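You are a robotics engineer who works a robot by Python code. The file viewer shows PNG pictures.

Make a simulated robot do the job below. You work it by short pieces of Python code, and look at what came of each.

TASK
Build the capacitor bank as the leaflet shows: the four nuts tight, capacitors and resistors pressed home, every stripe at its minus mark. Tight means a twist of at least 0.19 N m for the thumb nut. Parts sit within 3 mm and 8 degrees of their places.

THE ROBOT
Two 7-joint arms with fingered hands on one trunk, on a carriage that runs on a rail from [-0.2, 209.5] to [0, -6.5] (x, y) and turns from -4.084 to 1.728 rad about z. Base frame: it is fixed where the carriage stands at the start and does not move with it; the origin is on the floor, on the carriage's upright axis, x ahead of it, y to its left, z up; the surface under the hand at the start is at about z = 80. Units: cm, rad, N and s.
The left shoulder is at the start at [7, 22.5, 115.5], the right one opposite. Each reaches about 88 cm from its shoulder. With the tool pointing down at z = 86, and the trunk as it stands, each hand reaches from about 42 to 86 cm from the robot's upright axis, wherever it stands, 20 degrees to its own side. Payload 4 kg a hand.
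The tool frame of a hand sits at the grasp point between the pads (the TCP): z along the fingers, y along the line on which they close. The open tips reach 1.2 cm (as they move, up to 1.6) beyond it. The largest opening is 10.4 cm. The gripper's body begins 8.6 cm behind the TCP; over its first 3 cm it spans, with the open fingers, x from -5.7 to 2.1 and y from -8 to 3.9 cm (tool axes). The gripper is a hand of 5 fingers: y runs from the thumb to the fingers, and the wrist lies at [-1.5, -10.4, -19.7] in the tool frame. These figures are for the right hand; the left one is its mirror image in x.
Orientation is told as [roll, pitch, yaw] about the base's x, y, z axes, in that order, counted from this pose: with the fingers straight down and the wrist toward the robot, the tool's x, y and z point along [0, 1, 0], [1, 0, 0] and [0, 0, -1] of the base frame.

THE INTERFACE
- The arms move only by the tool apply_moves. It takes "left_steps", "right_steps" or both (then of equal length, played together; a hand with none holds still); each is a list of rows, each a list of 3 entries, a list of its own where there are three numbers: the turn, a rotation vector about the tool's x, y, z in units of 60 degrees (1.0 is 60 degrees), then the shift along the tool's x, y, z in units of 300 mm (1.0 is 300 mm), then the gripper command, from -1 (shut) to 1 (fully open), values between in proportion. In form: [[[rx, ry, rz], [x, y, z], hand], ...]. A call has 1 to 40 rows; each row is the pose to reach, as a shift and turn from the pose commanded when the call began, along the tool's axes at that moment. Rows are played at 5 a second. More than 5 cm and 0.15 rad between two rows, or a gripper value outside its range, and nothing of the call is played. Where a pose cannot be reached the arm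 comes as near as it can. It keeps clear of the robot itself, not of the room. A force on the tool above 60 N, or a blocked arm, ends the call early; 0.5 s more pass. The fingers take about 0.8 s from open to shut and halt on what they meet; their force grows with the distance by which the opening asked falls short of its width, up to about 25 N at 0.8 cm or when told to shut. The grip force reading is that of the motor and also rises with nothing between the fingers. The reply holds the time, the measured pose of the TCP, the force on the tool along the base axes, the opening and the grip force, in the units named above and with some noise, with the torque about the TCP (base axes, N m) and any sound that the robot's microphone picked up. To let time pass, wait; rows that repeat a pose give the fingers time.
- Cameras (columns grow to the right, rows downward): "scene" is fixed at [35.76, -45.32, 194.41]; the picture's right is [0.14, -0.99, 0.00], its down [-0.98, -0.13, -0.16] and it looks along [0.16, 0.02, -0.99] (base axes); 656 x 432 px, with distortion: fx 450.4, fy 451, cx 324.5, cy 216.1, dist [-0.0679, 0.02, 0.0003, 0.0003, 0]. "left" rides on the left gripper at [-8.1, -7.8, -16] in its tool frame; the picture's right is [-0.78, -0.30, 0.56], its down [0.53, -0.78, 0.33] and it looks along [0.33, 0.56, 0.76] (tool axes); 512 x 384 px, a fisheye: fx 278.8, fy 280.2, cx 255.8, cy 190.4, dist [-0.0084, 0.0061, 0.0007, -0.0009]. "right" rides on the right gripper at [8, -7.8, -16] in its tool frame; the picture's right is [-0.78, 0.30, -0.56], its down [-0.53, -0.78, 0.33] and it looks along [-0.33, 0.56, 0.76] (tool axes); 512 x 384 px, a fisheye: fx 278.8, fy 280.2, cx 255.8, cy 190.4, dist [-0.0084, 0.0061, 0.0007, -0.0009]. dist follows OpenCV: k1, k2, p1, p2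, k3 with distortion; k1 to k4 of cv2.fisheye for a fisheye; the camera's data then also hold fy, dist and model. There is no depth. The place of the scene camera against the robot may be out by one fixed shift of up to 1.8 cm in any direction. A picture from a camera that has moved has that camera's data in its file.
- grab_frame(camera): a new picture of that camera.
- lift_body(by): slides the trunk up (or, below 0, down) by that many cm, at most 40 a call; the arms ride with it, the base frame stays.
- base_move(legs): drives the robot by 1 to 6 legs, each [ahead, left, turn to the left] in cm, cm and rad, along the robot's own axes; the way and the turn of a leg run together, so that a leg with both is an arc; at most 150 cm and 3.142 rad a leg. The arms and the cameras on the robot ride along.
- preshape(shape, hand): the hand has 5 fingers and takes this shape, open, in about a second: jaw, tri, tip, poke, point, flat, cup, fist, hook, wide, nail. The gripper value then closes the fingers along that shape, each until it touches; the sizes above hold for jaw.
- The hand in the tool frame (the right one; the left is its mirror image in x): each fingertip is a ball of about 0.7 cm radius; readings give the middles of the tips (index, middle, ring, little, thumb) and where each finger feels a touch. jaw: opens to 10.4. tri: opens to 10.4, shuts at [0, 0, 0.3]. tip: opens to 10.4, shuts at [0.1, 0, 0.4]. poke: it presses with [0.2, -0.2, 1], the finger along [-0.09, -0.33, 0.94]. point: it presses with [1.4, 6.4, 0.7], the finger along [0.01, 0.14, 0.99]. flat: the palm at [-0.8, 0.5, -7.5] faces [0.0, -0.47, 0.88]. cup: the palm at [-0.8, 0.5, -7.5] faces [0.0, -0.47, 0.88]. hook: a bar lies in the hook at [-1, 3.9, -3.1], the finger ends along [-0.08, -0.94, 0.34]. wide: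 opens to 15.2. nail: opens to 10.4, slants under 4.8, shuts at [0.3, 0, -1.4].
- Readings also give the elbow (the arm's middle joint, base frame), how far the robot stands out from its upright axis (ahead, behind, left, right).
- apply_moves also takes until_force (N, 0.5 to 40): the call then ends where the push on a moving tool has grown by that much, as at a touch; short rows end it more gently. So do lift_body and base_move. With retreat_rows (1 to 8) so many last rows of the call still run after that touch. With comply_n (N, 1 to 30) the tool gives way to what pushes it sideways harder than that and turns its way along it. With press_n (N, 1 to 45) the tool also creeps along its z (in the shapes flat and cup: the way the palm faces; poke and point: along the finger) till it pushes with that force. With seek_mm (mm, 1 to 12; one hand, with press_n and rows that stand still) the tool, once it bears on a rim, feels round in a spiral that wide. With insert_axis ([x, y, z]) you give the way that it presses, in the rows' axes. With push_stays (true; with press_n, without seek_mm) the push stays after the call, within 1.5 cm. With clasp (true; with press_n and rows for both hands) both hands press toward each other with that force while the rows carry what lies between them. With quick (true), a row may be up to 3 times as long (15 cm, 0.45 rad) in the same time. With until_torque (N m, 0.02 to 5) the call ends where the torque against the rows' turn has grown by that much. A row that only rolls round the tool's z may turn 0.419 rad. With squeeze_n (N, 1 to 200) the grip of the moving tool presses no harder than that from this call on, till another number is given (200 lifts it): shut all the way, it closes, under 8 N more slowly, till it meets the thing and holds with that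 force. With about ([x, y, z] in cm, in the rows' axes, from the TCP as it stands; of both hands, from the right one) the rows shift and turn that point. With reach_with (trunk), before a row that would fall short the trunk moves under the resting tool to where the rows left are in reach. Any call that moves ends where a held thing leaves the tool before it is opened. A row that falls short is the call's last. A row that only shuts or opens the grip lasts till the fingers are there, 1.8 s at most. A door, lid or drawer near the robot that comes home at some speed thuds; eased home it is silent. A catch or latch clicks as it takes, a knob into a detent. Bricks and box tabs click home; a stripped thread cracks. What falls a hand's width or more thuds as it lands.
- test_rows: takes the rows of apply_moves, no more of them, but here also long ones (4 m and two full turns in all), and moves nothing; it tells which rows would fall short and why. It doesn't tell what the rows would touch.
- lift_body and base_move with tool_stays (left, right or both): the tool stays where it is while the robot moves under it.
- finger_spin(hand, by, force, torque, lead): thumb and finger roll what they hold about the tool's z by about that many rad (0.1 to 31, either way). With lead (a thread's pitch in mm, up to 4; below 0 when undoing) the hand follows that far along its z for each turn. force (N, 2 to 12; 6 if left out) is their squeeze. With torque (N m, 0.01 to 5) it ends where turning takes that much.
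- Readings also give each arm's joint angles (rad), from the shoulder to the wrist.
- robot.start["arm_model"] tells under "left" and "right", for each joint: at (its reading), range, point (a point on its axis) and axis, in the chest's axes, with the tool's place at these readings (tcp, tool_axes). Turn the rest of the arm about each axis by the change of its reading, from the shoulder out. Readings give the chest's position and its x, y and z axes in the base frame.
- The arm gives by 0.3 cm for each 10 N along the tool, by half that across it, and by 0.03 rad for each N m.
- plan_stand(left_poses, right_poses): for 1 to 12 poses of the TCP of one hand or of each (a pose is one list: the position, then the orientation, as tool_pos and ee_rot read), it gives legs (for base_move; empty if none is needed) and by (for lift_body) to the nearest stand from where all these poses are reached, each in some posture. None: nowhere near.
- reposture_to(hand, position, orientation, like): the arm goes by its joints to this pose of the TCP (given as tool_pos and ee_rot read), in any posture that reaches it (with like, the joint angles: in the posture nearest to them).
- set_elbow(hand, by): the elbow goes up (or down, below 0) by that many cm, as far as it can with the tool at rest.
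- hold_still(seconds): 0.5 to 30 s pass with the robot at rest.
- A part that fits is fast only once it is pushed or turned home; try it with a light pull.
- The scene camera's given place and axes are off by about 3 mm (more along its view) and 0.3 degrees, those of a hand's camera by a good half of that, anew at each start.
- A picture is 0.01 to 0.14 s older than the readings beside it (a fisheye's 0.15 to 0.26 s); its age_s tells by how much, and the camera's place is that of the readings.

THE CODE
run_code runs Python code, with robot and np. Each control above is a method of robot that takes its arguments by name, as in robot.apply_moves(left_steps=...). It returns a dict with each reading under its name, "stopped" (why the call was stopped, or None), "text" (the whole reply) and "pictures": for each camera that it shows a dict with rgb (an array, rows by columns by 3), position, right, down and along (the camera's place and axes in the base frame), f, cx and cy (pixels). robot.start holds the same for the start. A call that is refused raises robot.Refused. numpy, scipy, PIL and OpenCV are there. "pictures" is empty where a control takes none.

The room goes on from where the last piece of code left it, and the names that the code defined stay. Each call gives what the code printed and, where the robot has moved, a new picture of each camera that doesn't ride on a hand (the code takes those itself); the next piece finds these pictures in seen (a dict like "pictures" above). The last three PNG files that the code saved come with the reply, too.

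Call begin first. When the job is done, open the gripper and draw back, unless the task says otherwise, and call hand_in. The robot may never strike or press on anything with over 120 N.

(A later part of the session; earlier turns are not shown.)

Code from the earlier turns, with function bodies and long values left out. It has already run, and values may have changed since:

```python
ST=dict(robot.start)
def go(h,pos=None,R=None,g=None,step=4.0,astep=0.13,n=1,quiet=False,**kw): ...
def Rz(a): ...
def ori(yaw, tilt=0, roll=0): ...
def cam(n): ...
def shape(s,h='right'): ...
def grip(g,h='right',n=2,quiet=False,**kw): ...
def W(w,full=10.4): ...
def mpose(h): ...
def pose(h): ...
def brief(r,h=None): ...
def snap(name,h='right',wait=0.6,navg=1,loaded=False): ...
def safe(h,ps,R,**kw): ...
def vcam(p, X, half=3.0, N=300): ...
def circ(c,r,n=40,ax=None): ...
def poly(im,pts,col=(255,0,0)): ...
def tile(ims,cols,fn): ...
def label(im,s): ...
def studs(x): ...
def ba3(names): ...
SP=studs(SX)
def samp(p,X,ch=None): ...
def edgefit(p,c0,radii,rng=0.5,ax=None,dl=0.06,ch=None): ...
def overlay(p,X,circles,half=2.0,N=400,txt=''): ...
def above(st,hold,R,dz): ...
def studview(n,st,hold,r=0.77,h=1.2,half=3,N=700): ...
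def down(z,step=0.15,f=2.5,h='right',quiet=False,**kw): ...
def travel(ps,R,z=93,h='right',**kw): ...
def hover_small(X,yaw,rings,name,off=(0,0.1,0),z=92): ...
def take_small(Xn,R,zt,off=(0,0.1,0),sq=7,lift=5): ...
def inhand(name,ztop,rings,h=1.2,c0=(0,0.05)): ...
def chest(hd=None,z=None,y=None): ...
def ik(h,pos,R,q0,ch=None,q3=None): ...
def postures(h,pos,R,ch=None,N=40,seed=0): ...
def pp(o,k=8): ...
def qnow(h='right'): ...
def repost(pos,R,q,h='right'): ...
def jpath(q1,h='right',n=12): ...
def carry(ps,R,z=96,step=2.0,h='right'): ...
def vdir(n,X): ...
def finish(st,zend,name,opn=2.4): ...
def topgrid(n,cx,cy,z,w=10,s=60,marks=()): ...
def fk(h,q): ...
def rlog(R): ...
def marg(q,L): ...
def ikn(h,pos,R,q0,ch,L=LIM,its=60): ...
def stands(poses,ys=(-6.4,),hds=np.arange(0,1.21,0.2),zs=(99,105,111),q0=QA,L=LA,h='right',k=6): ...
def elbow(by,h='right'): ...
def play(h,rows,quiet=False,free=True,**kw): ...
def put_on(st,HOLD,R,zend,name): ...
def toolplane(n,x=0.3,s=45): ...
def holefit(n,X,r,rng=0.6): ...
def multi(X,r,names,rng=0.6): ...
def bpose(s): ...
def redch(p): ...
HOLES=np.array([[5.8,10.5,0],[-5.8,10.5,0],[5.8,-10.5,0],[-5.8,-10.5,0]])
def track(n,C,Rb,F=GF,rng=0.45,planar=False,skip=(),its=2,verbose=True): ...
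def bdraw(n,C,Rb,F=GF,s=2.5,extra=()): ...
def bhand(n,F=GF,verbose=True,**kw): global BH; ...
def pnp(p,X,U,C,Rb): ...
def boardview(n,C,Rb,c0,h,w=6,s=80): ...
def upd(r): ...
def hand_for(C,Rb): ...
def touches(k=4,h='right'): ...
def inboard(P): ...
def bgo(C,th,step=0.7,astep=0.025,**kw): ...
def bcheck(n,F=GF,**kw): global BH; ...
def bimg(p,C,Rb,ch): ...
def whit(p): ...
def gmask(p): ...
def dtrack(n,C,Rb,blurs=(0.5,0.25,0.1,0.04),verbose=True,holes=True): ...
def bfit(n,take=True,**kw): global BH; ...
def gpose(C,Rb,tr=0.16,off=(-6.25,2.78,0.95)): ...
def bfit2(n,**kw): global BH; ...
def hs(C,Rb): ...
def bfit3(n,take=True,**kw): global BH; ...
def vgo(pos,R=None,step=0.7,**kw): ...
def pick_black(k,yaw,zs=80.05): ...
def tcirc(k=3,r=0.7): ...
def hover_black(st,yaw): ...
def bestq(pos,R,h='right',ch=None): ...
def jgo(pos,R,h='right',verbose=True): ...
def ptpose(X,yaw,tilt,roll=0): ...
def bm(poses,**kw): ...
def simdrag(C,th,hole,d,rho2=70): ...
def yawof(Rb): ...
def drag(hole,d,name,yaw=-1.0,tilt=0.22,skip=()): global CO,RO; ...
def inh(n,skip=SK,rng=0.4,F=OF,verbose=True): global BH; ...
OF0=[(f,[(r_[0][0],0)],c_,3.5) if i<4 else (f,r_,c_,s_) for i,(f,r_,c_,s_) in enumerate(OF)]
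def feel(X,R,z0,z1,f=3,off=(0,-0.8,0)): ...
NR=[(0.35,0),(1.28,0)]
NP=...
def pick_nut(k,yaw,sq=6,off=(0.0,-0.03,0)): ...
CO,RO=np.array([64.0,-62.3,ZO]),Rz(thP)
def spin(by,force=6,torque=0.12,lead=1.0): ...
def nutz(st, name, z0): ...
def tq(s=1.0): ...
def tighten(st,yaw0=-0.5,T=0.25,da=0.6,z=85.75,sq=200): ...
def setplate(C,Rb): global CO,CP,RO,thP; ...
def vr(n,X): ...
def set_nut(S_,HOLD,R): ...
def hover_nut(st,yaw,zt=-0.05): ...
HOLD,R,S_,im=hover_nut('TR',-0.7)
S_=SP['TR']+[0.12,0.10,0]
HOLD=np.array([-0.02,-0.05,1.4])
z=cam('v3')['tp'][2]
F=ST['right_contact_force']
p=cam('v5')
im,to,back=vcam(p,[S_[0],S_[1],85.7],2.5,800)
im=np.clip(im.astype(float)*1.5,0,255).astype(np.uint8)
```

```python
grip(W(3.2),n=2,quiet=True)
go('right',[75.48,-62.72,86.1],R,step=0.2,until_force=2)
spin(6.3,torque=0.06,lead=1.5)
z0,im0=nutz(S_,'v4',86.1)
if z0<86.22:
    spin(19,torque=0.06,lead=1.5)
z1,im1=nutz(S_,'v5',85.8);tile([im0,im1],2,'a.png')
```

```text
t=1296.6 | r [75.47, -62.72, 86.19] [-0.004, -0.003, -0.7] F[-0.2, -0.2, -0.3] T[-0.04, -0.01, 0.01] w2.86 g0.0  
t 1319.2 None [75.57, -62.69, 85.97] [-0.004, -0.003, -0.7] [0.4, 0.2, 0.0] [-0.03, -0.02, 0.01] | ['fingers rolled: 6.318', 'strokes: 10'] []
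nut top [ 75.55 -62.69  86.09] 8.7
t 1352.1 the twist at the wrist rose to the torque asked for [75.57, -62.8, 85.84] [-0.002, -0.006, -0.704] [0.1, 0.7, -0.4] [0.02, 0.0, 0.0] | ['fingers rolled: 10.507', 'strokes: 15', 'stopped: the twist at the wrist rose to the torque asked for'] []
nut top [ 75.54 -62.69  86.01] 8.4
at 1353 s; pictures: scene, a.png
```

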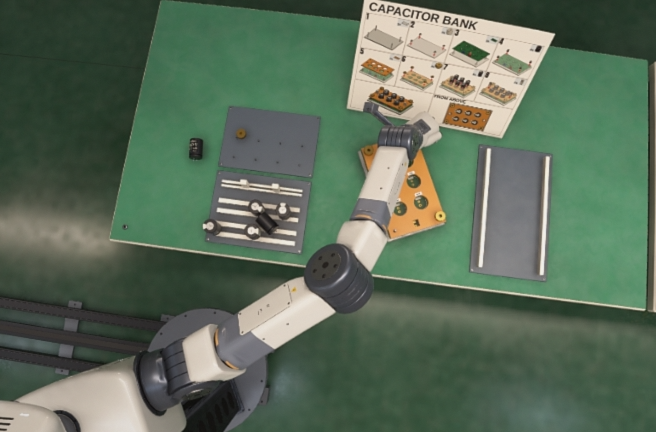

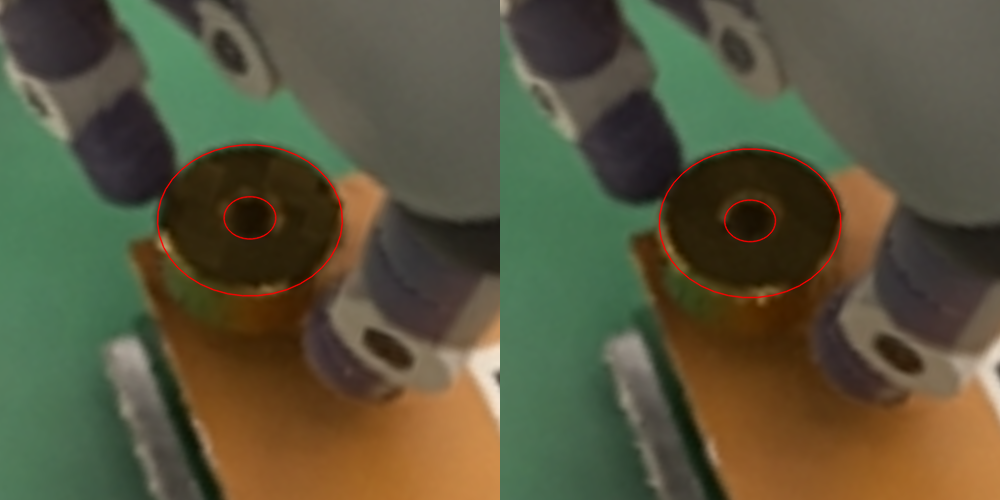

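```python
grip(W(3.9),quiet=True);vgo(pose('right')[0]*[1,1,0]+[0,0,89],step=0.6);vgo(pose('right')[0]*[1,1,0]+[0,0,93],step=1.2)
def pick_nut(k,yaw,sq=6,off=(0.0,-0.03,0),dz=-0.2):
    X=NP[k].copy();R=ori(yaw);off=R@np.array(off)
    grip(W(3.9),quiet=True)
    jgo([X[0],X[1],93],R);vgo([X[0]-off[0],X[1]-off[1],X[2]+3.0],R)
    snap('v1',navg=2);Xn,s=edgefit(cam('v1'),X,NR,0.4);print(k,Xn.round(2),round(s,1),ST['right_fingertips'])
    im=overlay(cam('v1'),Xn,[(Xn,0.35),(Xn,1.28)],3,600)
    if s<6 or np.linalg.norm(Xn-X)>0.35: tile([im],1,'a.png');raise RuntimeError('not found')
    T0=Xn-off;vgo([T0[0],T0[1],X[2]+1.4],R,0.6);vgo([T0[0],T0[1],X[2]+dz],R,0.25,until_force=2.5)
    grip(-1,n=3,squeeze_n=sq)
    if ST['right_finger_force']<2 or ST['right_gripper_width']<1.5: raise RuntimeError('no grip')
    vgo([T0[0],T0[1],X[2]+5],R,0.7);vgo([T0[0],T0[1],93],R,1.2)
    return im
im1=pick_nut('n1',-0.3)
HOLD,R,S_,im=hover_nut('BL',-0.6,zt=-0.25);tile([im1,im],2,'a.png')
```

```text
jgo None [72.05, -18.68, 93.03] [-0.562  2.206  0.384  1.754  1.377 -1.082  1.487] [40.79, -40.0, 122.17]
n1 [ 72.1  -18.72  82.1 ] 7.1 [[0.03, 2.69, 0.35], [-0.92, -0.39, -4.69], [-2.43, -0.78, -5.55], [-3.58, -0.82, -6.17], [-0.01, -2.73, 0.26]]
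w 1.84 f 6.2 [[0.06, 1.55, 0.41], [-0.91, -0.31, -5.53], [-2.4, -0.68, -6.32], [-3.54, -0.65, -6.84], [-0.05, -1.88, 0.34]] [0.6, -0.3, -0.5] {'right_touch': [[-0.03, 1.1, 0.42], None, None, None, [-0.06, -1.41, 0.35]]}
jgo None [51.52, -61.03, 92.92] [ 1.426  2.346 -1.339  1.864  1.3   -1.154  0.712] [9.87, -55.66, 109.53]
in hand [-0.01 -0.15 -0.25] 8.6 [[0.03, 1.08, 0.33], None, None, None, [0.1, -1.45, 0.27]]
touch mid [-0.   -0.15  0.37]
v2 C [ 63.48 -61.85  84.25] rpy [-0.     -0.     -1.1373] n 6 inl 6 med err 0.09 []
stud by plate [ 0.02  0.12 -0.  ]
at 1380 s; pictures: scene, a.png
```

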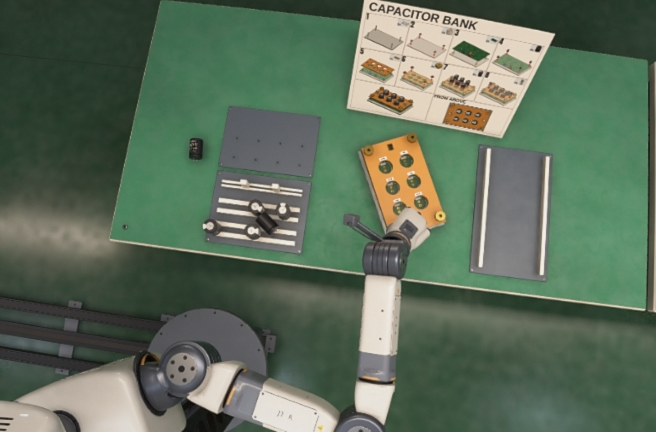

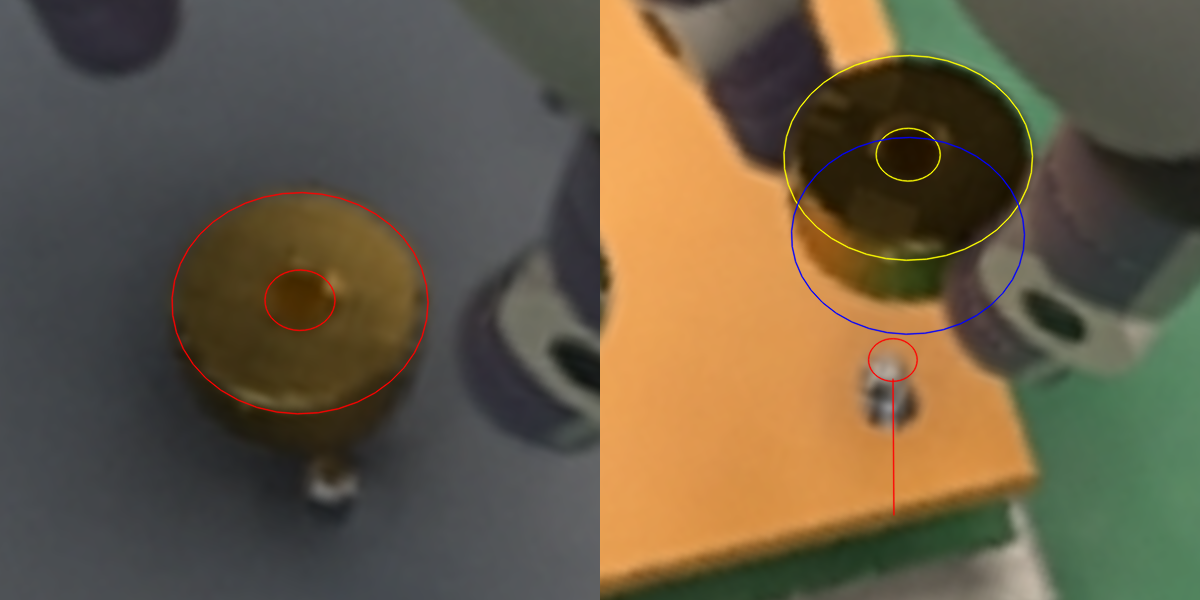

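```python
S_=SP['BL']+[0.06,0.10,0];HOLD=np.array([-0.01,-0.15,1.3])
im=set_nut(S_,HOLD,R);tile([im],1,'a.png')
z=cam('v3')['tp'][2];F=ST['right_contact_force'];print(z,F)
if z<86.35 and np.hypot(F[0],F[1])<2:
    grip(W(2.9),n=3)
    z0,im0=nutz(S_,'v4',86.3)
    go('right',[S_[0],S_[1],86.05],R,step=0.2,until_force=2)
    spin(6.3,torque=0.06,lead=1.0)
    z1,im1=nutz(S_,'v5',86.1);tile([im0,im1],2,'b.png')
```

```text
t=1384.2 STOP: stopped in row 14 (right hand): the force on the tool changed by as much as was asked; the commanded pose now lies on the row's line, as far along as the tool got | r [51.72, -61.11, 86.2] [0.001, 0.002, -0.593] F[-0.3, 1.0, -0.2] T[-0.02, 0.0, -0.03] w1.62 g5.2  {'right_touch': [[0.09, 1.07, 0.48], None, None, None, [0.11, -1.27, 0.36]]}
sunk [-0.02 -0.04 -0.28]
86.23955917643676 [-0.9, 0.8, 0.3]
w 2.89 f 0.0 [[-0.02, 2.1, 0.43], [-0.9, -0.46, -4.86], [-2.59, -0.68, -5.57], [-3.69, -0.82, -6.18], [-0.01, -2.28, 0.33]] [-0.1, -1.0, 0.6] {}
nut top [ 51.53 -61.02  86.21] 9.3
t=1387.6 | r [51.51, -61.09, 86.11] [0.007, -0.007, -0.602] F[1.0, 0.5, 0.8] T[-0.02, 0.01, 0.0] w2.89 g0.1  
t 1410.1 None [51.58, -60.95, 85.98] [0.006, -0.004, -0.602] [0.8, 0.7, -0.3] [-0.06, -0.03, 0.02] | ['fingers rolled: 6.318', 'strokes: 10'] []
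nut top [ 51.6  -61.    86.04] 8.3
at 1411 s; pictures: scene, a.png, b.png
```

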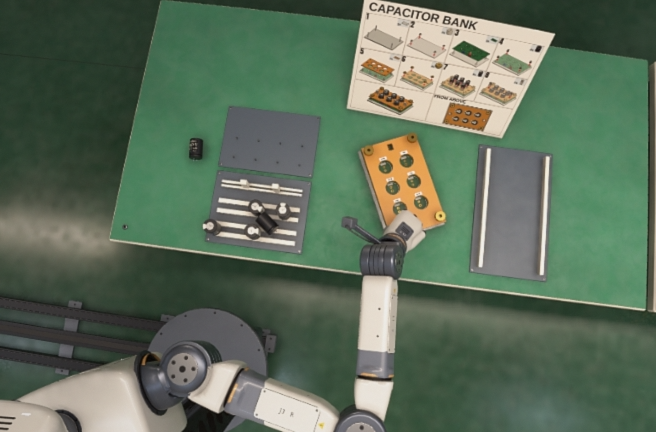

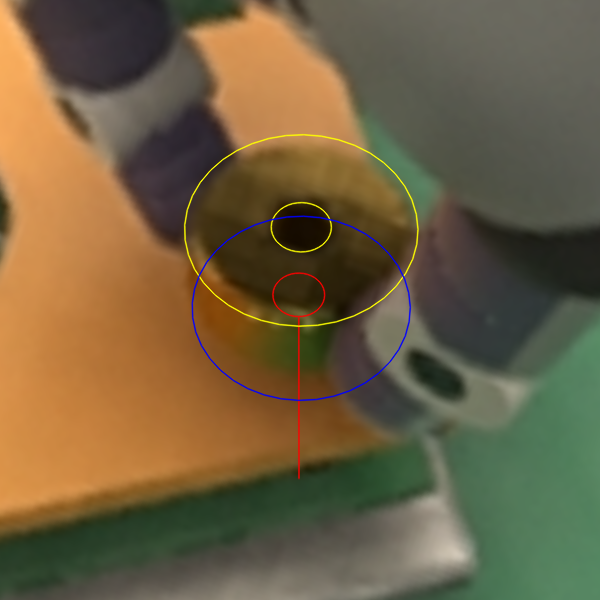

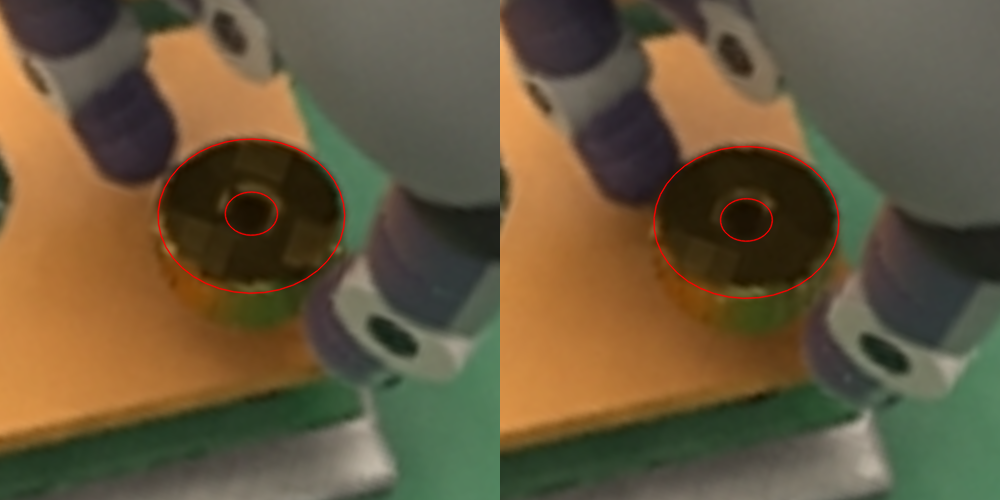

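```python
spin(19,torque=0.06,lead=1.0)
z1,im1=nutz(S_,'v5',85.8)
grip(W(3.9),quiet=True);vgo(pose('right')[0]*[1,1,0]+[0,0,89],step=0.6)
shape('tri');grip(W(3.8),n=3)
snap('v6',navg=3);C,Rb=track('v6',CO,RO,OF0,rng=0.3,planar=True,skip=(0,1,2,3))
p=cam('v6');X,s=edgefit(p,[S_[0],S_[1],85.8],[(0.35,0),(1.25,0)],0.5);print(X,s,C+Rb@HOLES[3])
tile([im1,overlay(p,X,[(X,1.25)],3.5,500)],2,'a.png')
```

```text
t 1443.0 the twist at the wrist rose to the torque asked for [51.58, -61.03, 85.79] [0.005, -0.006, -0.604] [0.3, -0.1, 0.5] [0.03, -0.01, 0.02] | ['fingers rolled: 10.961', 'strokes: 15', 'stopped: the twist at the wrist rose to the torque asked for'] []
nut top [ 51.66 -60.99  85.93] 8.7
tri 9.76 [[0.74, 5.94, 0.34], [-0.93, 5.3, 0.49], [-2.49, -0.65, -5.53], [-3.6, -0.76, -6.08], [-0.02, -5.91, 0.24]]
w 3.77 f 0.0 [[0.87, 2.54, 0.41], [-0.97, 2.54, 0.37], [-2.49, -0.65, -5.53], [-3.6, -0.76, -6.08], [0.01, -2.73, 0.29]] [0.3, 0.4, -0.3] {}
v6 C [ 63.48 -61.87  84.25] rpy [-0.     -0.     -1.1374] n 5 inl 5 med err 0.02 []
[ 51.63284253 -61.11407204  85.8       ] 10.851928572015854 [ 51.51934767 -61.01214256  84.25008529]
at 1450 s; pictures: scene, a.png
```

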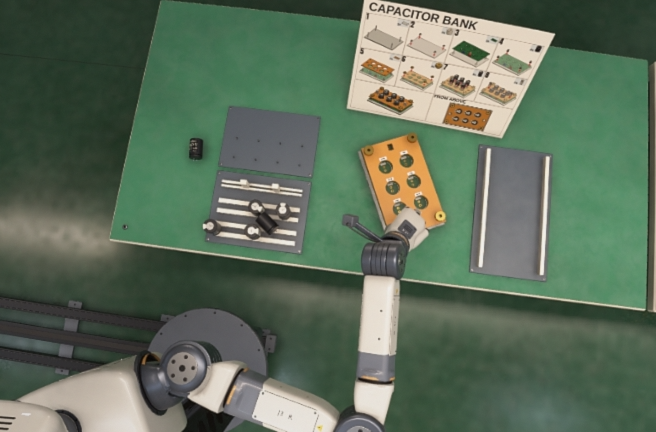

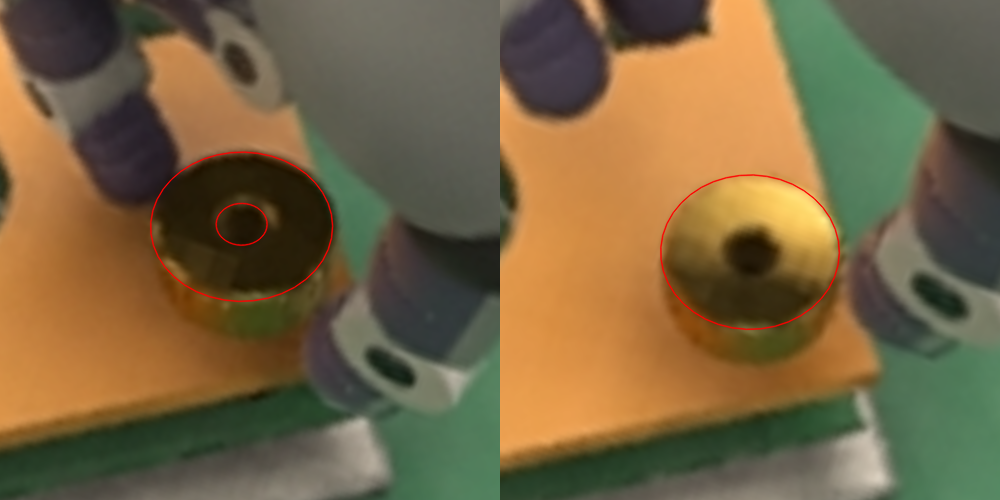

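```python
def tq(k=3):
    T=[];F=[]
    for i in range(k):
        r=upd(robot.hold_still(seconds=0.5));T.append(r['right_torque']);F.append(r.get('right_mean force',r['right_contact_force']))
    return np.mean(T,0),np.mean(F,0)
OFFN=np.array([0,0.12,0])
def nut_grip(X,yaw,sq=15,z=85.65):
    R=ori(yaw);T0=np.array([X[0],X[1],z])-R@OFFN
    vgo(T0+[0,0,2.2],R,0.6);vgo(T0,R,0.25,until_force=2.5)
    grip(-1,n=4,squeeze_n=sq)
    t,f=tq(2);print('gripped T',t.round(3),'F',f.round(1))
def nut_turn(Tt=0.25,da=0.06,nmax=12):
    for i in range(nmax):
        p,R=pose('right');Rn=Rz(-da)@R;pn=p+R@OFFN-Rn@OFFN
        r=go('right',pn,Rn,n=3,quiet=True,until_torque=0.2)
        t,f=tq(2);print(i,'yaw',ST['right_ee_rot'][2],'Tz %.3f'%t[2],'F',f.round(1),'w',ST['right_gripper_width'],'g',ST['right_finger_force'],r['stopped'] or '',[None if x is None else np.round(x[:2],1).tolist() for x in (ST.get('right_touch') or [])])
        if t[2]>=Tt or np.hypot(f[0],f[1])>4 or ST['right_gripper_width']<1.2: break
nut_grip([51.58,-61.02],-0.45)
nut_turn(nmax=6)
```

```text
w 2.01 f 14.5 [[0.94, 1.62, 0.31], [-0.87, 1.55, 0.32], [-2.49, -0.6, -6.35], [-3.63, -0.63, -6.85], [0.01, -1.6, 0.13]] [-0.7, 0.4, 0.1] {'right_touch': [[0.6, 1.26, 0.26], [-0.66, 1.1, 0.29], None, None, [0.16, -1.12, 0.19]]}
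gripped T [-0.02  0.    0.05] F [-0.3  1.2  0.1]
0 yaw -0.506 Tz 0.050 F [-0.4 -0.1 -0.1] w 1.99 g 15.2  [[0.5, 1.3], [-0.6, 1.2], None, None, [-0.1, -1.0]]
1 yaw -0.568 Tz 0.075 F [-0.   0.7 -1.3] w 1.94 g 15.3  [[0.6, 1.2], [-0.7, 1.2], None, None, [-0.1, -1.2]]
2 yaw -0.627 Tz 0.045 F [-0.7  1.7 -2.7] w 1.9 g 15.1  [[0.5, 1.2], [-0.6, 1.3], None, None, [-0.1, -1.2]]
3 yaw -0.691 Tz 0.055 F [-0.7  1.  -2.4] w 1.92 g 15.0  [[0.7, 1.1], [-0.5, 1.2], None, None, [-0.1, -1.1]]
4 yaw -0.745 Tz 0.140 F [-0.1  1.  -0.3] w 1.85 g 14.6  [[0.6, 1.1], [-0.6, 1.2], None, None, [-0.1, -1.1]]
5 yaw -0.808 Tz 0.135 F [1.5 1.  0. ] w 1.72 g 14.7  [[0.6, 1.2], [-0.7, 1.2], None, None, [-0.1, -1.1]]
at 1468 s; pictures: scene
```

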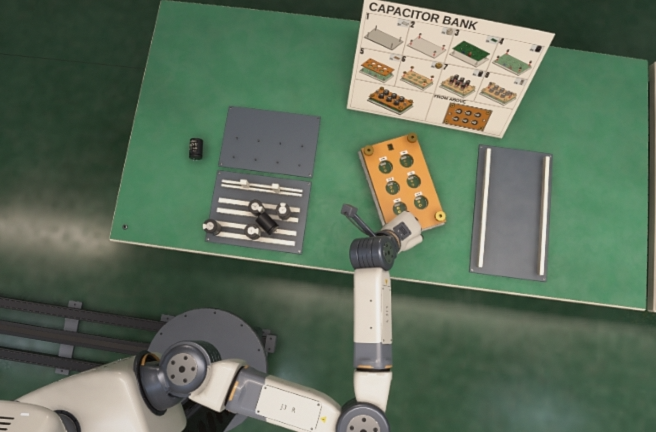

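```python
print(ST['right_fingertips'],ST.get('right_touch'))
snap('v7',loaded=True,navg=2);im0=vcam(cam('v7'),[51.58,-61.02,85.5],3,500)[0]
nut_turn(nmax=4)
print(ST['right_fingertips'],ST.get('right_touch'))
snap('v8',loaded=True,navg=2);im1=vcam(cam('v8'),[51.58,-61.02,85.5],3,500)[0];tile([im0,im1],2,'a.png')
```

```text
[[0.85, 1.58, 0.43], [-0.83, 1.59, 0.37], [-2.48, -0.47, -6.45], [-3.76, -0.56, -7.14], [0.02, -1.61, 0.27]] [[0.64, 1.24, 0.33], [-0.69, 1.18, 0.45], None, None, [-0.07, -1.12, 0.29]]
0 yaw -0.864 Tz 0.150 F [-0.8  0.4 -0.3] w 1.71 g 14.9  [[0.6, 1.3], [-0.6, 1.2], None, None, [-0.1, -1.1]]
1 yaw -0.925 Tz 0.155 F [-0.5 -1.8 -0.1] w 1.65 g 15.5  [[0.6, 1.3], [-0.6, 1.3], None, None, [-0.0, -1.0]]
2 yaw -0.988 Tz 0.120 F [-0.3  0.7 -0.1] w 1.79 g 14.9  [[0.7, 1.1], [-0.8, 1.2], None, None, [-0.0, -1.0]]
3 yaw -1.045 Tz 0.145 F [-0.2  0.6 -0. ] w 1.8 g 14.9  [[0.7, 1.2], [-0.7, 1.2], None, None, [0.0, -1.0]]
[[0.91, 1.49, 0.33], [-0.87, 1.74, 0.47], [-2.48, -0.47, -6.45], [-3.76, -0.56, -7.14], [-0.09, -1.52, 0.29]] [[0.73, 1.18, 0.27], [-0.73, 1.18, 0.4], None, None, [0.02, -0.96, 0.28]]
at 1477 s; pictures: scene, a.png
```

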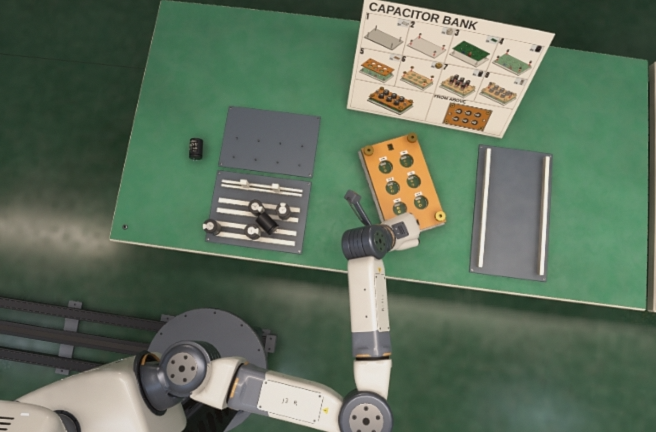

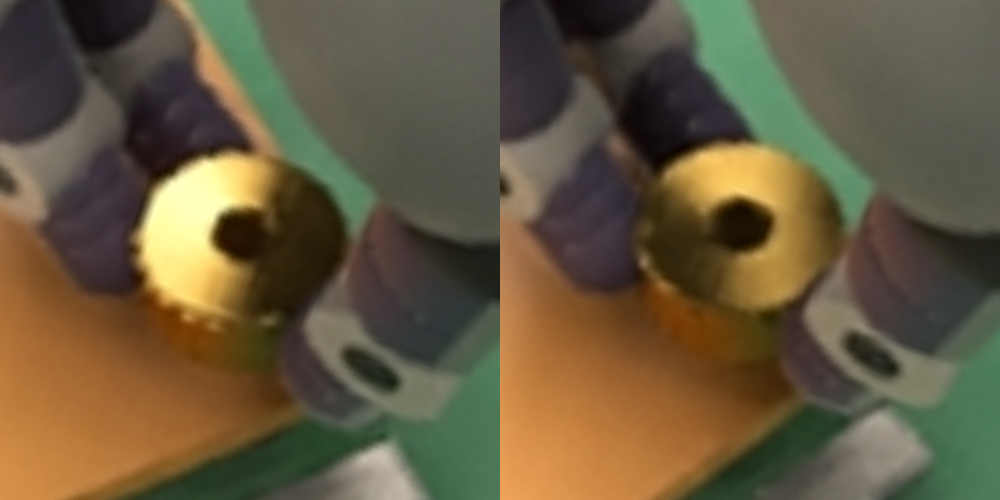

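```python
def nut_regrip(X,yaw,sq=200,z=85.62):
    grip(W(3.6),n=3,quiet=True)
    R=ori(yaw);T0=np.array([X[0],X[1],z])-R@OFFN
    vgo(T0,R,0.25,until_force=3)
    grip(-1,n=4,squeeze_n=sq)
    t,f=tq(2);print('gripped T',t.round(3),'F',f.round(1));return t
def nut_sweep(da=0.5,T=0.25,n=20):
    p,R=pose('right');Rn=Rz(-da)@R;pn=p+R@OFFN-Rn@OFFN
    r=go('right',pn,Rn,n=n,quiet=False,until_torque=T);print(ST['right_fingertips'])
    for i in range(3):
        t,f=tq(1);print('   Tz %.3f'%t[2],'F',f.round(1),'w',ST['right_gripper_width'],'g',ST['right_finger_force'])
nut_regrip([51.58,-61.02],-0.45)
nut_sweep(0.4,0.25,16)
```

```text
w 1.75 f 17.8 [[0.91, 1.43, 0.45], [-0.95, 1.55, 0.24], [-2.53, -0.77, -5.91], [-3.6, -0.8, -6.56], [-0.07, -1.6, 0.17]] [0.1, -0.2, -0.8] {'right_touch': [[0.73, 1.06, 0.4], [-0.7, 1.18, 0.29], None, None, [0.0, -1.07, 0.25]]}
gripped T [-0.015  0.    -0.015] F [ 0.5  0.7 -0. ]
t=1489.5 | r [51.76, -60.65, 85.6] [0.0, -0.003, -0.842] F[3.7, 4.5, 0.5] T[-0.04, -0.04, 0.1] w1.45 g24.9  {'right_touch': [[0.61, 0.89, 0.43], [-0.84, 1.32, 0.33], None, None, [0.17, -0.98, 0.25]]}
[[0.91, 1.15, 0.42], [-0.85, 1.68, 0.4], [-2.54, -0.37, -6.62], [-3.75, -0.57, -7.11], [0.21, -1.37, 0.17]]
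   Tz 0.040 F [5.2 4.6 0.5] w 1.45 g 25.4
   Tz 0.060 F [5.1 4.7 0.4] w 1.45 g 24.8
   Tz 0.010 F [4.6 4.3 0.4] w 1.45 g 24.6
at 1491 s; pictures: scene
```

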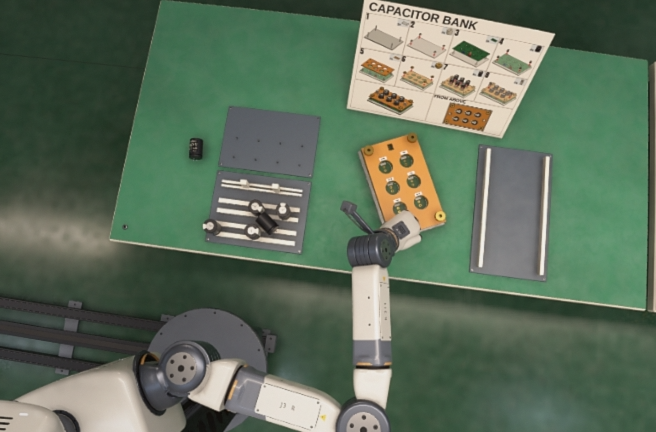

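```python
snap('v7',loaded=True,navg=2,wait=0);im0=vcam(cam('v7'),[51.58,-61.02,85.5],3,600)[0]
grip(W(3.6),n=3)
snap('v8',loaded=True,navg=2);im1=vcam(cam('v8'),[51.58,-61.02,85.5],3,600)[0];tile([im0,im1],2,'a.png')
C,Rb=track('v8',CO,RO,OF0,rng=0.5,planar=True,skip=(0,1,2,3));print(C+Rb@HOLES[3])
```

```text
w 3.84 f 0.0 [[0.86, 2.43, 0.38], [-0.93, 2.42, 0.41], [-2.46, -0.74, -5.54], [-3.75, -0.82, -6.21], [-0.01, -2.7, 0.3]] [-0.2, -0.4, 0.1] {}
v8 C [ 63.51 -61.9   84.25] rpy [ 0.     -0.     -1.1405] n 6 inl 6 med err 0.08 []
[ 51.5520049  -61.01091869  84.24992394]
at 1495 s; pictures: scene, a.png
```

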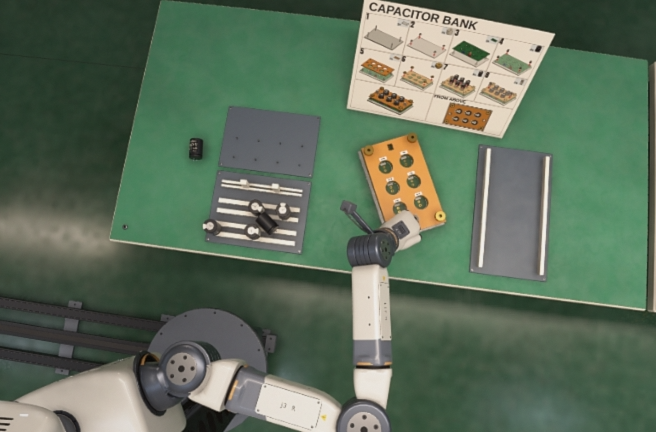

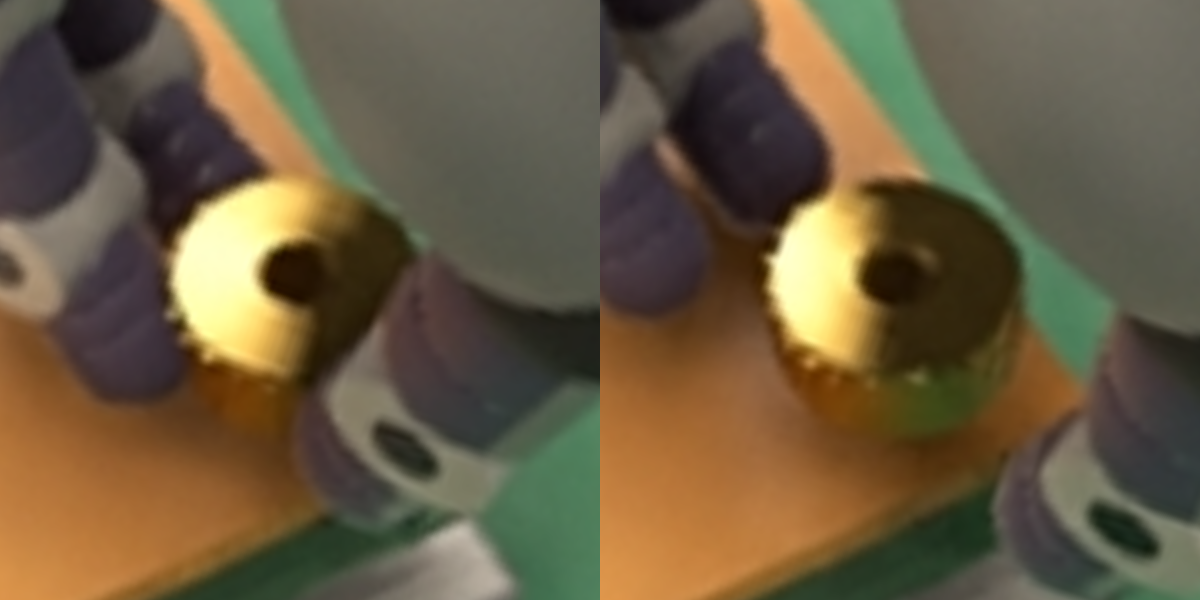

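```python
setplate([63.5,-61.88],Rz(-1.138))
vgo(pose('right')[0]*[1,1,0]+[0,0,89],step=0.6)
ims=[]
X=SP['BL']+[0,0,0]
for i,(pos,R_) in enumerate((([51.6,-61,89],ori(-0.84)),([51.6,-61,89],ori(-1.5)),([55,-64,89.5],ori(-0.2,0.45)),([57,-67,90],ori(-0.9,0.5)))):
    vgo(pos,R_,0.8);snap('w%d'%i,navg=3);ims.append(vcam(cam('w%d'%i),X,2.5,480)[0]);print((cam('w%d'%i)['position']-X).round(0))
for k in ('TL','TR','BR'): ims.append(vcam(cam('w3'),SP[k],2.5,480)[0])
tile(ims,4,'a.png')
```

```text
[ 1. 11. 20.]
[ 7.  8. 20.]
[-9.  8. 15.]
[ 3. 11. 15.]
at 1511 s; pictures: scene, a.png
```

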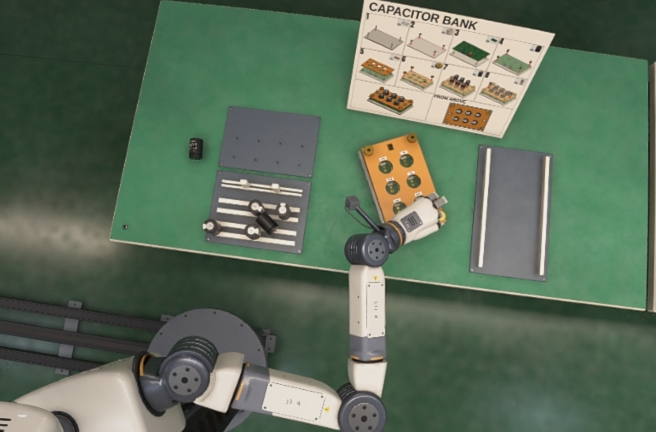

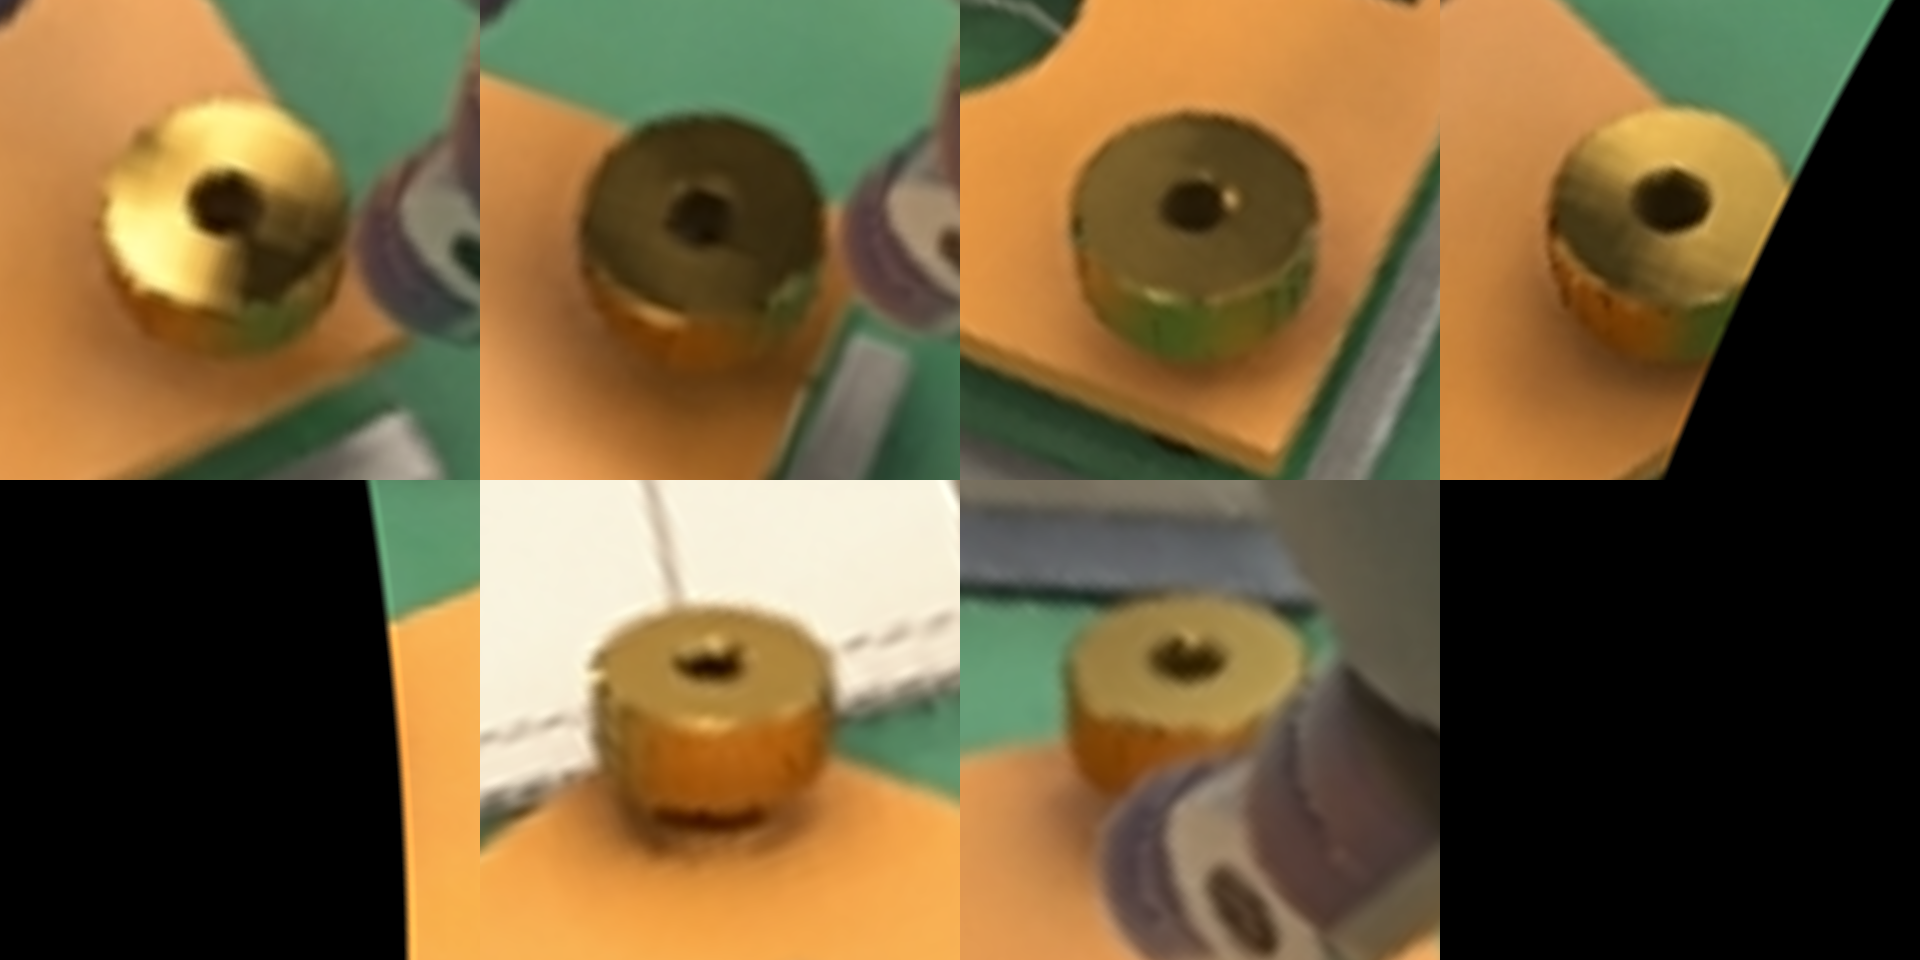

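```python
vgo([51.6,-61,89],ori(-0.4),0.8)
X=SP['BL'].copy();print(X)
R=ori(-0.4);T0=np.array([X[0],X[1],85.62])-R@OFFN
vgo(T0+[0,0,2],R,0.6);vgo(T0,R,0.25,until_force=2.5)
for w in (2.6,2.2,1.9,1.6):
    grip(W(w),n=3,squeeze_n=200)
def nut_steps(Tt=0.24,da=0.06,nmax=8,n=2,Fmax=4.5):
    for i in range(nmax):
        p,R=pose('right');Rn=Rz(-da)@R;pn=p+R@OFFN-Rn@OFFN
        r=go('right',pn,Rn,n=n,quiet=True);t=np.array(r['right_torque']);f=np.array(r['right_contact_force']);tp=np.array(r['right_fingertips'])
        print(i,'yaw',r['right_ee_rot'][2],'Tz %.2f'%t[2],'Ftool',(R.T@f).round(1),'w',r['right_gripper_width'],'g',r['right_finger_force'],r['stopped'] or '',tp[[0,1,4],:2].tolist())
        if t[2]>=Tt or np.hypot(f[0],f[1])>Fmax or r['right_gripper_width']<1.2: break
nut_steps()
```

```text
[ 51.53555343 -61.01859517  85.22      ]
w 2.61 f 0.1 [[0.89, 2.06, 0.36], [-0.78, 2.09, 0.42], [-2.52, -0.71, -5.52], [-3.55, -0.8, -6.16], [-0.07, -2.2, 0.32]] [0.1, -0.2, -1.1] {}
w 2.03 f 1.6 [[0.92, 1.82, 0.41], [-0.89, 1.78, 0.4], [-2.5, -0.73, -6.09], [-3.6, -0.75, -6.6], [0.02, -1.65, 0.37]] [1.5, 0.0, 1.4] {'right_touch': [[0.66, 1.36, 0.35], [-0.51, 1.33, 0.39], None, None, [0.03, -1.03, 0.32]]}
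w 2.04 f 2.8 [[0.92, 1.82, 0.41], [-0.89, 1.78, 0.4], [-2.54, -0.54, -6.18], [-3.59, -0.77, -6.74], [-0.01, -1.55, 0.34]] [1.0, 0.0, -0.4] {'right_touch': [[0.7, 1.3, 0.38], [-0.52, 1.29, 0.37], None, None, [-0.04, -1.03, 0.27]]}
w 1.84 f 8.2 [[0.88, 1.68, 0.41], [-0.76, 1.66, 0.43], [-2.51, -0.45, -6.53], [-3.69, -0.48, -6.94], [0.13, -1.54, 0.17]] [0.3, -0.7, 0.2] {'right_touch': [[0.62, 1.25, 0.41], [-0.54, 1.3, 0.4], None, None, [0.04, -1.05, 0.32]]}
0 yaw -0.463 Tz 0.00 Ftool [0.  0.3 0.6] w 1.91 g 7.1  [[0.9, 1.61], [-0.76, 1.66], [0.02, -1.56]]
1 yaw -0.521 Tz 0.04 Ftool [0.5 0.6 0.4] w 1.87 g 6.0  [[0.9, 1.61], [-0.76, 1.66], [-0.17, -1.58]]
2 yaw -0.583 Tz 0.06 Ftool [ 1.8  0.  -0.5] w 1.94 g 10.0  [[0.9, 1.61], [-0.83, 1.77], [-0.17, -1.58]]
3 yaw -0.642 Tz 0.08 Ftool [-0.4 -0.1 -0.1] w 1.81 g 7.4  [[0.77, 1.59], [-0.79, 1.73], [-0.17, -1.58]]
4 yaw -0.696 Tz 0.15 Ftool [ 0.8 -0.7 -0.5] w 1.72 g 8.1  [[0.91, 1.58], [-0.89, 1.65], [-0.12, -1.45]]
5 yaw -0.757 Tz 0.13 Ftool [1.6 0.1 0. ] w 1.9 g 8.0  [[0.91, 1.58], [-0.86, 1.79], [0.01, -1.62]]
6 yaw -0.813 Tz 0.10 Ftool [ 4.7  2.2 -0.9] w 1.9 g 10.2  [[0.87, 1.47], [-0.88, 1.72], [0.21, -1.51]]
at 1528 s; pictures: scene
```

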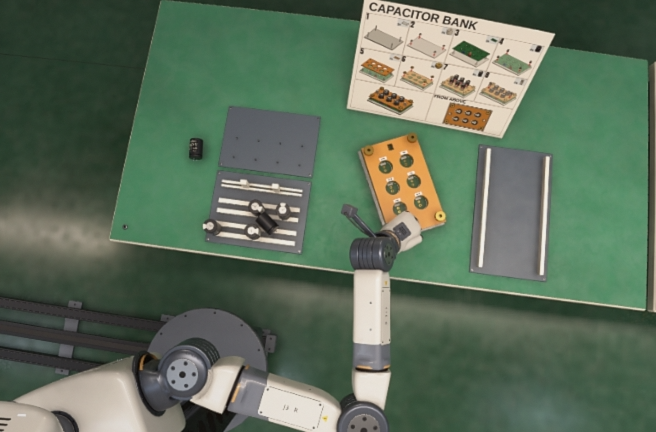

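```python
nut_regrip(SP['BL'],-0.25,sq=17)
nut_steps(Tt=0.25,da=0.06,nmax=18,n=1,Fmax=4.5)
```

```text
w 1.8 f 15.5 [[0.88, 1.45, 0.38], [-0.92, 1.55, 0.42], [-2.49, -0.63, -6.56], [-3.6, -0.65, -6.95], [0.04, -1.69, 0.35]] [0.8, 2.4, -0.7] {'right_touch': [[0.61, 1.22, 0.41], [-0.73, 1.14, 0.41], None, None, [-0.04, -1.05, 0.32]]}
gripped T [ 0.005 -0.035  0.025] F [ 1.1  1.  -0. ]
0 yaw -0.314 Tz -0.01 Ftool [ 0.5 -0.3  0.1] w 1.88 g 16.9  [[0.88, 1.4], [-0.99, 1.73], [-0.01, -1.64]]
1 yaw -0.372 Tz 0.06 Ftool [3.3 1.4 0.3] w 1.88 g 17.3  [[0.88, 1.4], [-0.97, 1.6], [-0.09, -1.66]]
2 yaw -0.431 Tz 0.05 Ftool [2.4 0.8 0.2] w 1.86 g 16.9  [[0.88, 1.4], [-0.97, 1.6], [-0.09, -1.66]]
3 yaw -0.492 Tz 0.10 Ftool [4.3 0.2 0.8] w 1.86 g 16.8  [[0.88, 1.48], [-1.05, 1.51], [-0.22, -1.64]]
4 yaw -0.55 Tz 0.11 Ftool [3.6 0.4 0.5] w 1.82 g 16.6  [[0.84, 1.36], [-0.97, 1.57], [-0.22, -1.64]]
5 yaw -0.607 Tz 0.17 Ftool [3.9 0.6 0.4] w 1.82 g 17.0  [[0.84, 1.36], [-1.03, 1.44], [-0.22, -1.64]]
6 yaw -0.673 Tz 0.19 Ftool [ 3.8  0.  -0.3] w 1.8 g 16.6  [[0.84, 1.36], [-1.03, 1.44], [-0.22, -1.64]]
7 yaw -0.726 Tz 0.14 Ftool [ 3.4 -0.7 -0.5] w 1.77 g 16.9  [[0.84, 1.36], [-1.03, 1.44], [-0.22, -1.64]]
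8 yaw -0.792 Tz 0.14 Ftool [ 2.7  1.6 -0.6] w 1.76 g 16.9  [[0.84, 1.36], [-0.98, 1.66], [-0.06, -1.58]]
9 yaw -0.85 Tz 0.21 Ftool [2.5 0.2 0.2] w 1.76 g 17.2  [[0.84, 1.36], [-0.98, 1.66], [-0.06, -1.58]]
10 yaw -0.905 Tz 0.21 Ftool [3.3 1.  0.5] w 1.77 g 17.0  [[0.85, 1.4], [-1.01, 1.48], [-0.06, -1.58]]
11 yaw -0.97 Tz 0.24 Ftool [ 3.3  1.8 -0.6] w 1.8 g 17.2  [[0.85, 1.4], [-0.98, 1.6], [-0.06, -1.58]]
12 yaw -1.025 Tz 0.23 Ftool [2.5 1.  1.1] w 1.81 g 16.8  [[0.85, 1.4], [-0.98, 1.6], [0.08, -1.66]]
13 yaw -1.088 Tz 0.15 Ftool [5.7 1.2 0.6] w 1.84 g 17.6  [[0.8, 1.32], [-0.98, 1.6], [0.67, -1.37]]
at 1545 s; pictures: scene
```

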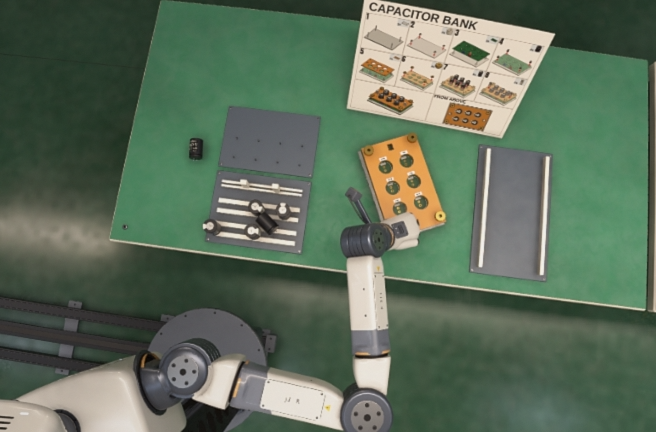

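```python
grip(W(3.6),n=3,quiet=True)
snap('v8',loaded=True,navg=2);C,Rb=track('v8',CO,RO,OF0,rng=0.5,planar=True,skip=(0,1,2,3));Xs=C+Rb@HOLES[3];print(Xs)
OFFN=np.array([0.1,0.12,0])
nut_regrip((Xs+SP['BL'])/2,-0.25,sq=20)
nut_steps(Tt=0.27,da=0.06,nmax=16,n=1,Fmax=5)
grip(W(3.6),n=3,quiet=True)
```

```text
v8 C [ 63.61 -61.99  84.25] rpy [-0.     -0.     -1.1376] n 6 inl 6 med err 0.11 []
[ 51.64035494 -61.13755651  84.24993035]
w 1.82 f 13.9 [[0.85, 1.7, 0.35], [-0.91, 1.5, 0.49], [-2.47, -0.72, -6.16], [-3.6, -0.66, -6.82], [0.02, -1.63, 0.28]] [-1.2, 0.9, 0.5] {'right_touch': [[0.68, 1.17, 0.41], [-0.54, 1.2, 0.39], None, None, [0.02, -1.07, 0.34]]}
gripped T [0.005 0.01  0.02 ] F [-1.1  1.  -0.1]
0 yaw -0.314 Tz 0.03 Ftool [ 0.9 -1.  -0.2] w 1.82 g 13.9  [[0.85, 1.7], [-0.9, 1.59], [-0.02, -1.59]]
1 yaw -0.372 Tz 0.02 Ftool [ 1.6 -1.   0.7] w 1.78 g 13.8  [[0.88, 1.56], [-0.9, 1.59], [-0.19, -1.52]]
2 yaw -0.427 Tz 0.09 Ftool [1.3 1.6 0.4] w 1.67 g 17.9  [[0.88, 1.56], [-0.78, 1.65], [-0.19, -1.52]]
3 yaw -0.492 Tz 0.09 Ftool [ 2.2 -0.  -0.2] w 1.61 g 20.2  [[0.87, 1.67], [-0.78, 1.65], [-0.19, -1.52]]
4 yaw -0.546 Tz 0.16 Ftool [ 3.  -1.  -0.5] w 1.59 g 20.3  [[0.89, 1.49], [-0.78, 1.65], [-0.24, -1.49]]
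5 yaw -0.602 Tz 0.25 Ftool [ 1.9  1.3 -2.8] w 1.58 g 19.4  [[0.89, 1.49], [-0.78, 1.65], [-0.21, -1.51]]
6 yaw -0.665 Tz 0.23 Ftool [ 1.7 -0.1 -0. ] w 1.59 g 20.0  [[0.89, 1.49], [-0.89, 1.67], [-0.21, -1.51]]
7 yaw -0.73 Tz 0.21 Ftool [ 2.8 -2.3  0.2] w 1.6 g 20.0  [[0.89, 1.49], [-0.89, 1.67], [-0.1, -1.45]]
8 yaw -0.786 Tz 0.25 Ftool [2.4 0.8 0.5] w 1.62 g 20.2  [[0.89, 1.49], [-0.89, 1.67], [-0.1, -1.45]]
9 yaw -0.843 Tz 0.27 Ftool [ 2.6  1.3 -0.9] w 1.62 g 19.5  [[0.91, 1.61], [-0.89, 1.67], [0.2, -1.49]]
at 1564 s; pictures: scene
```

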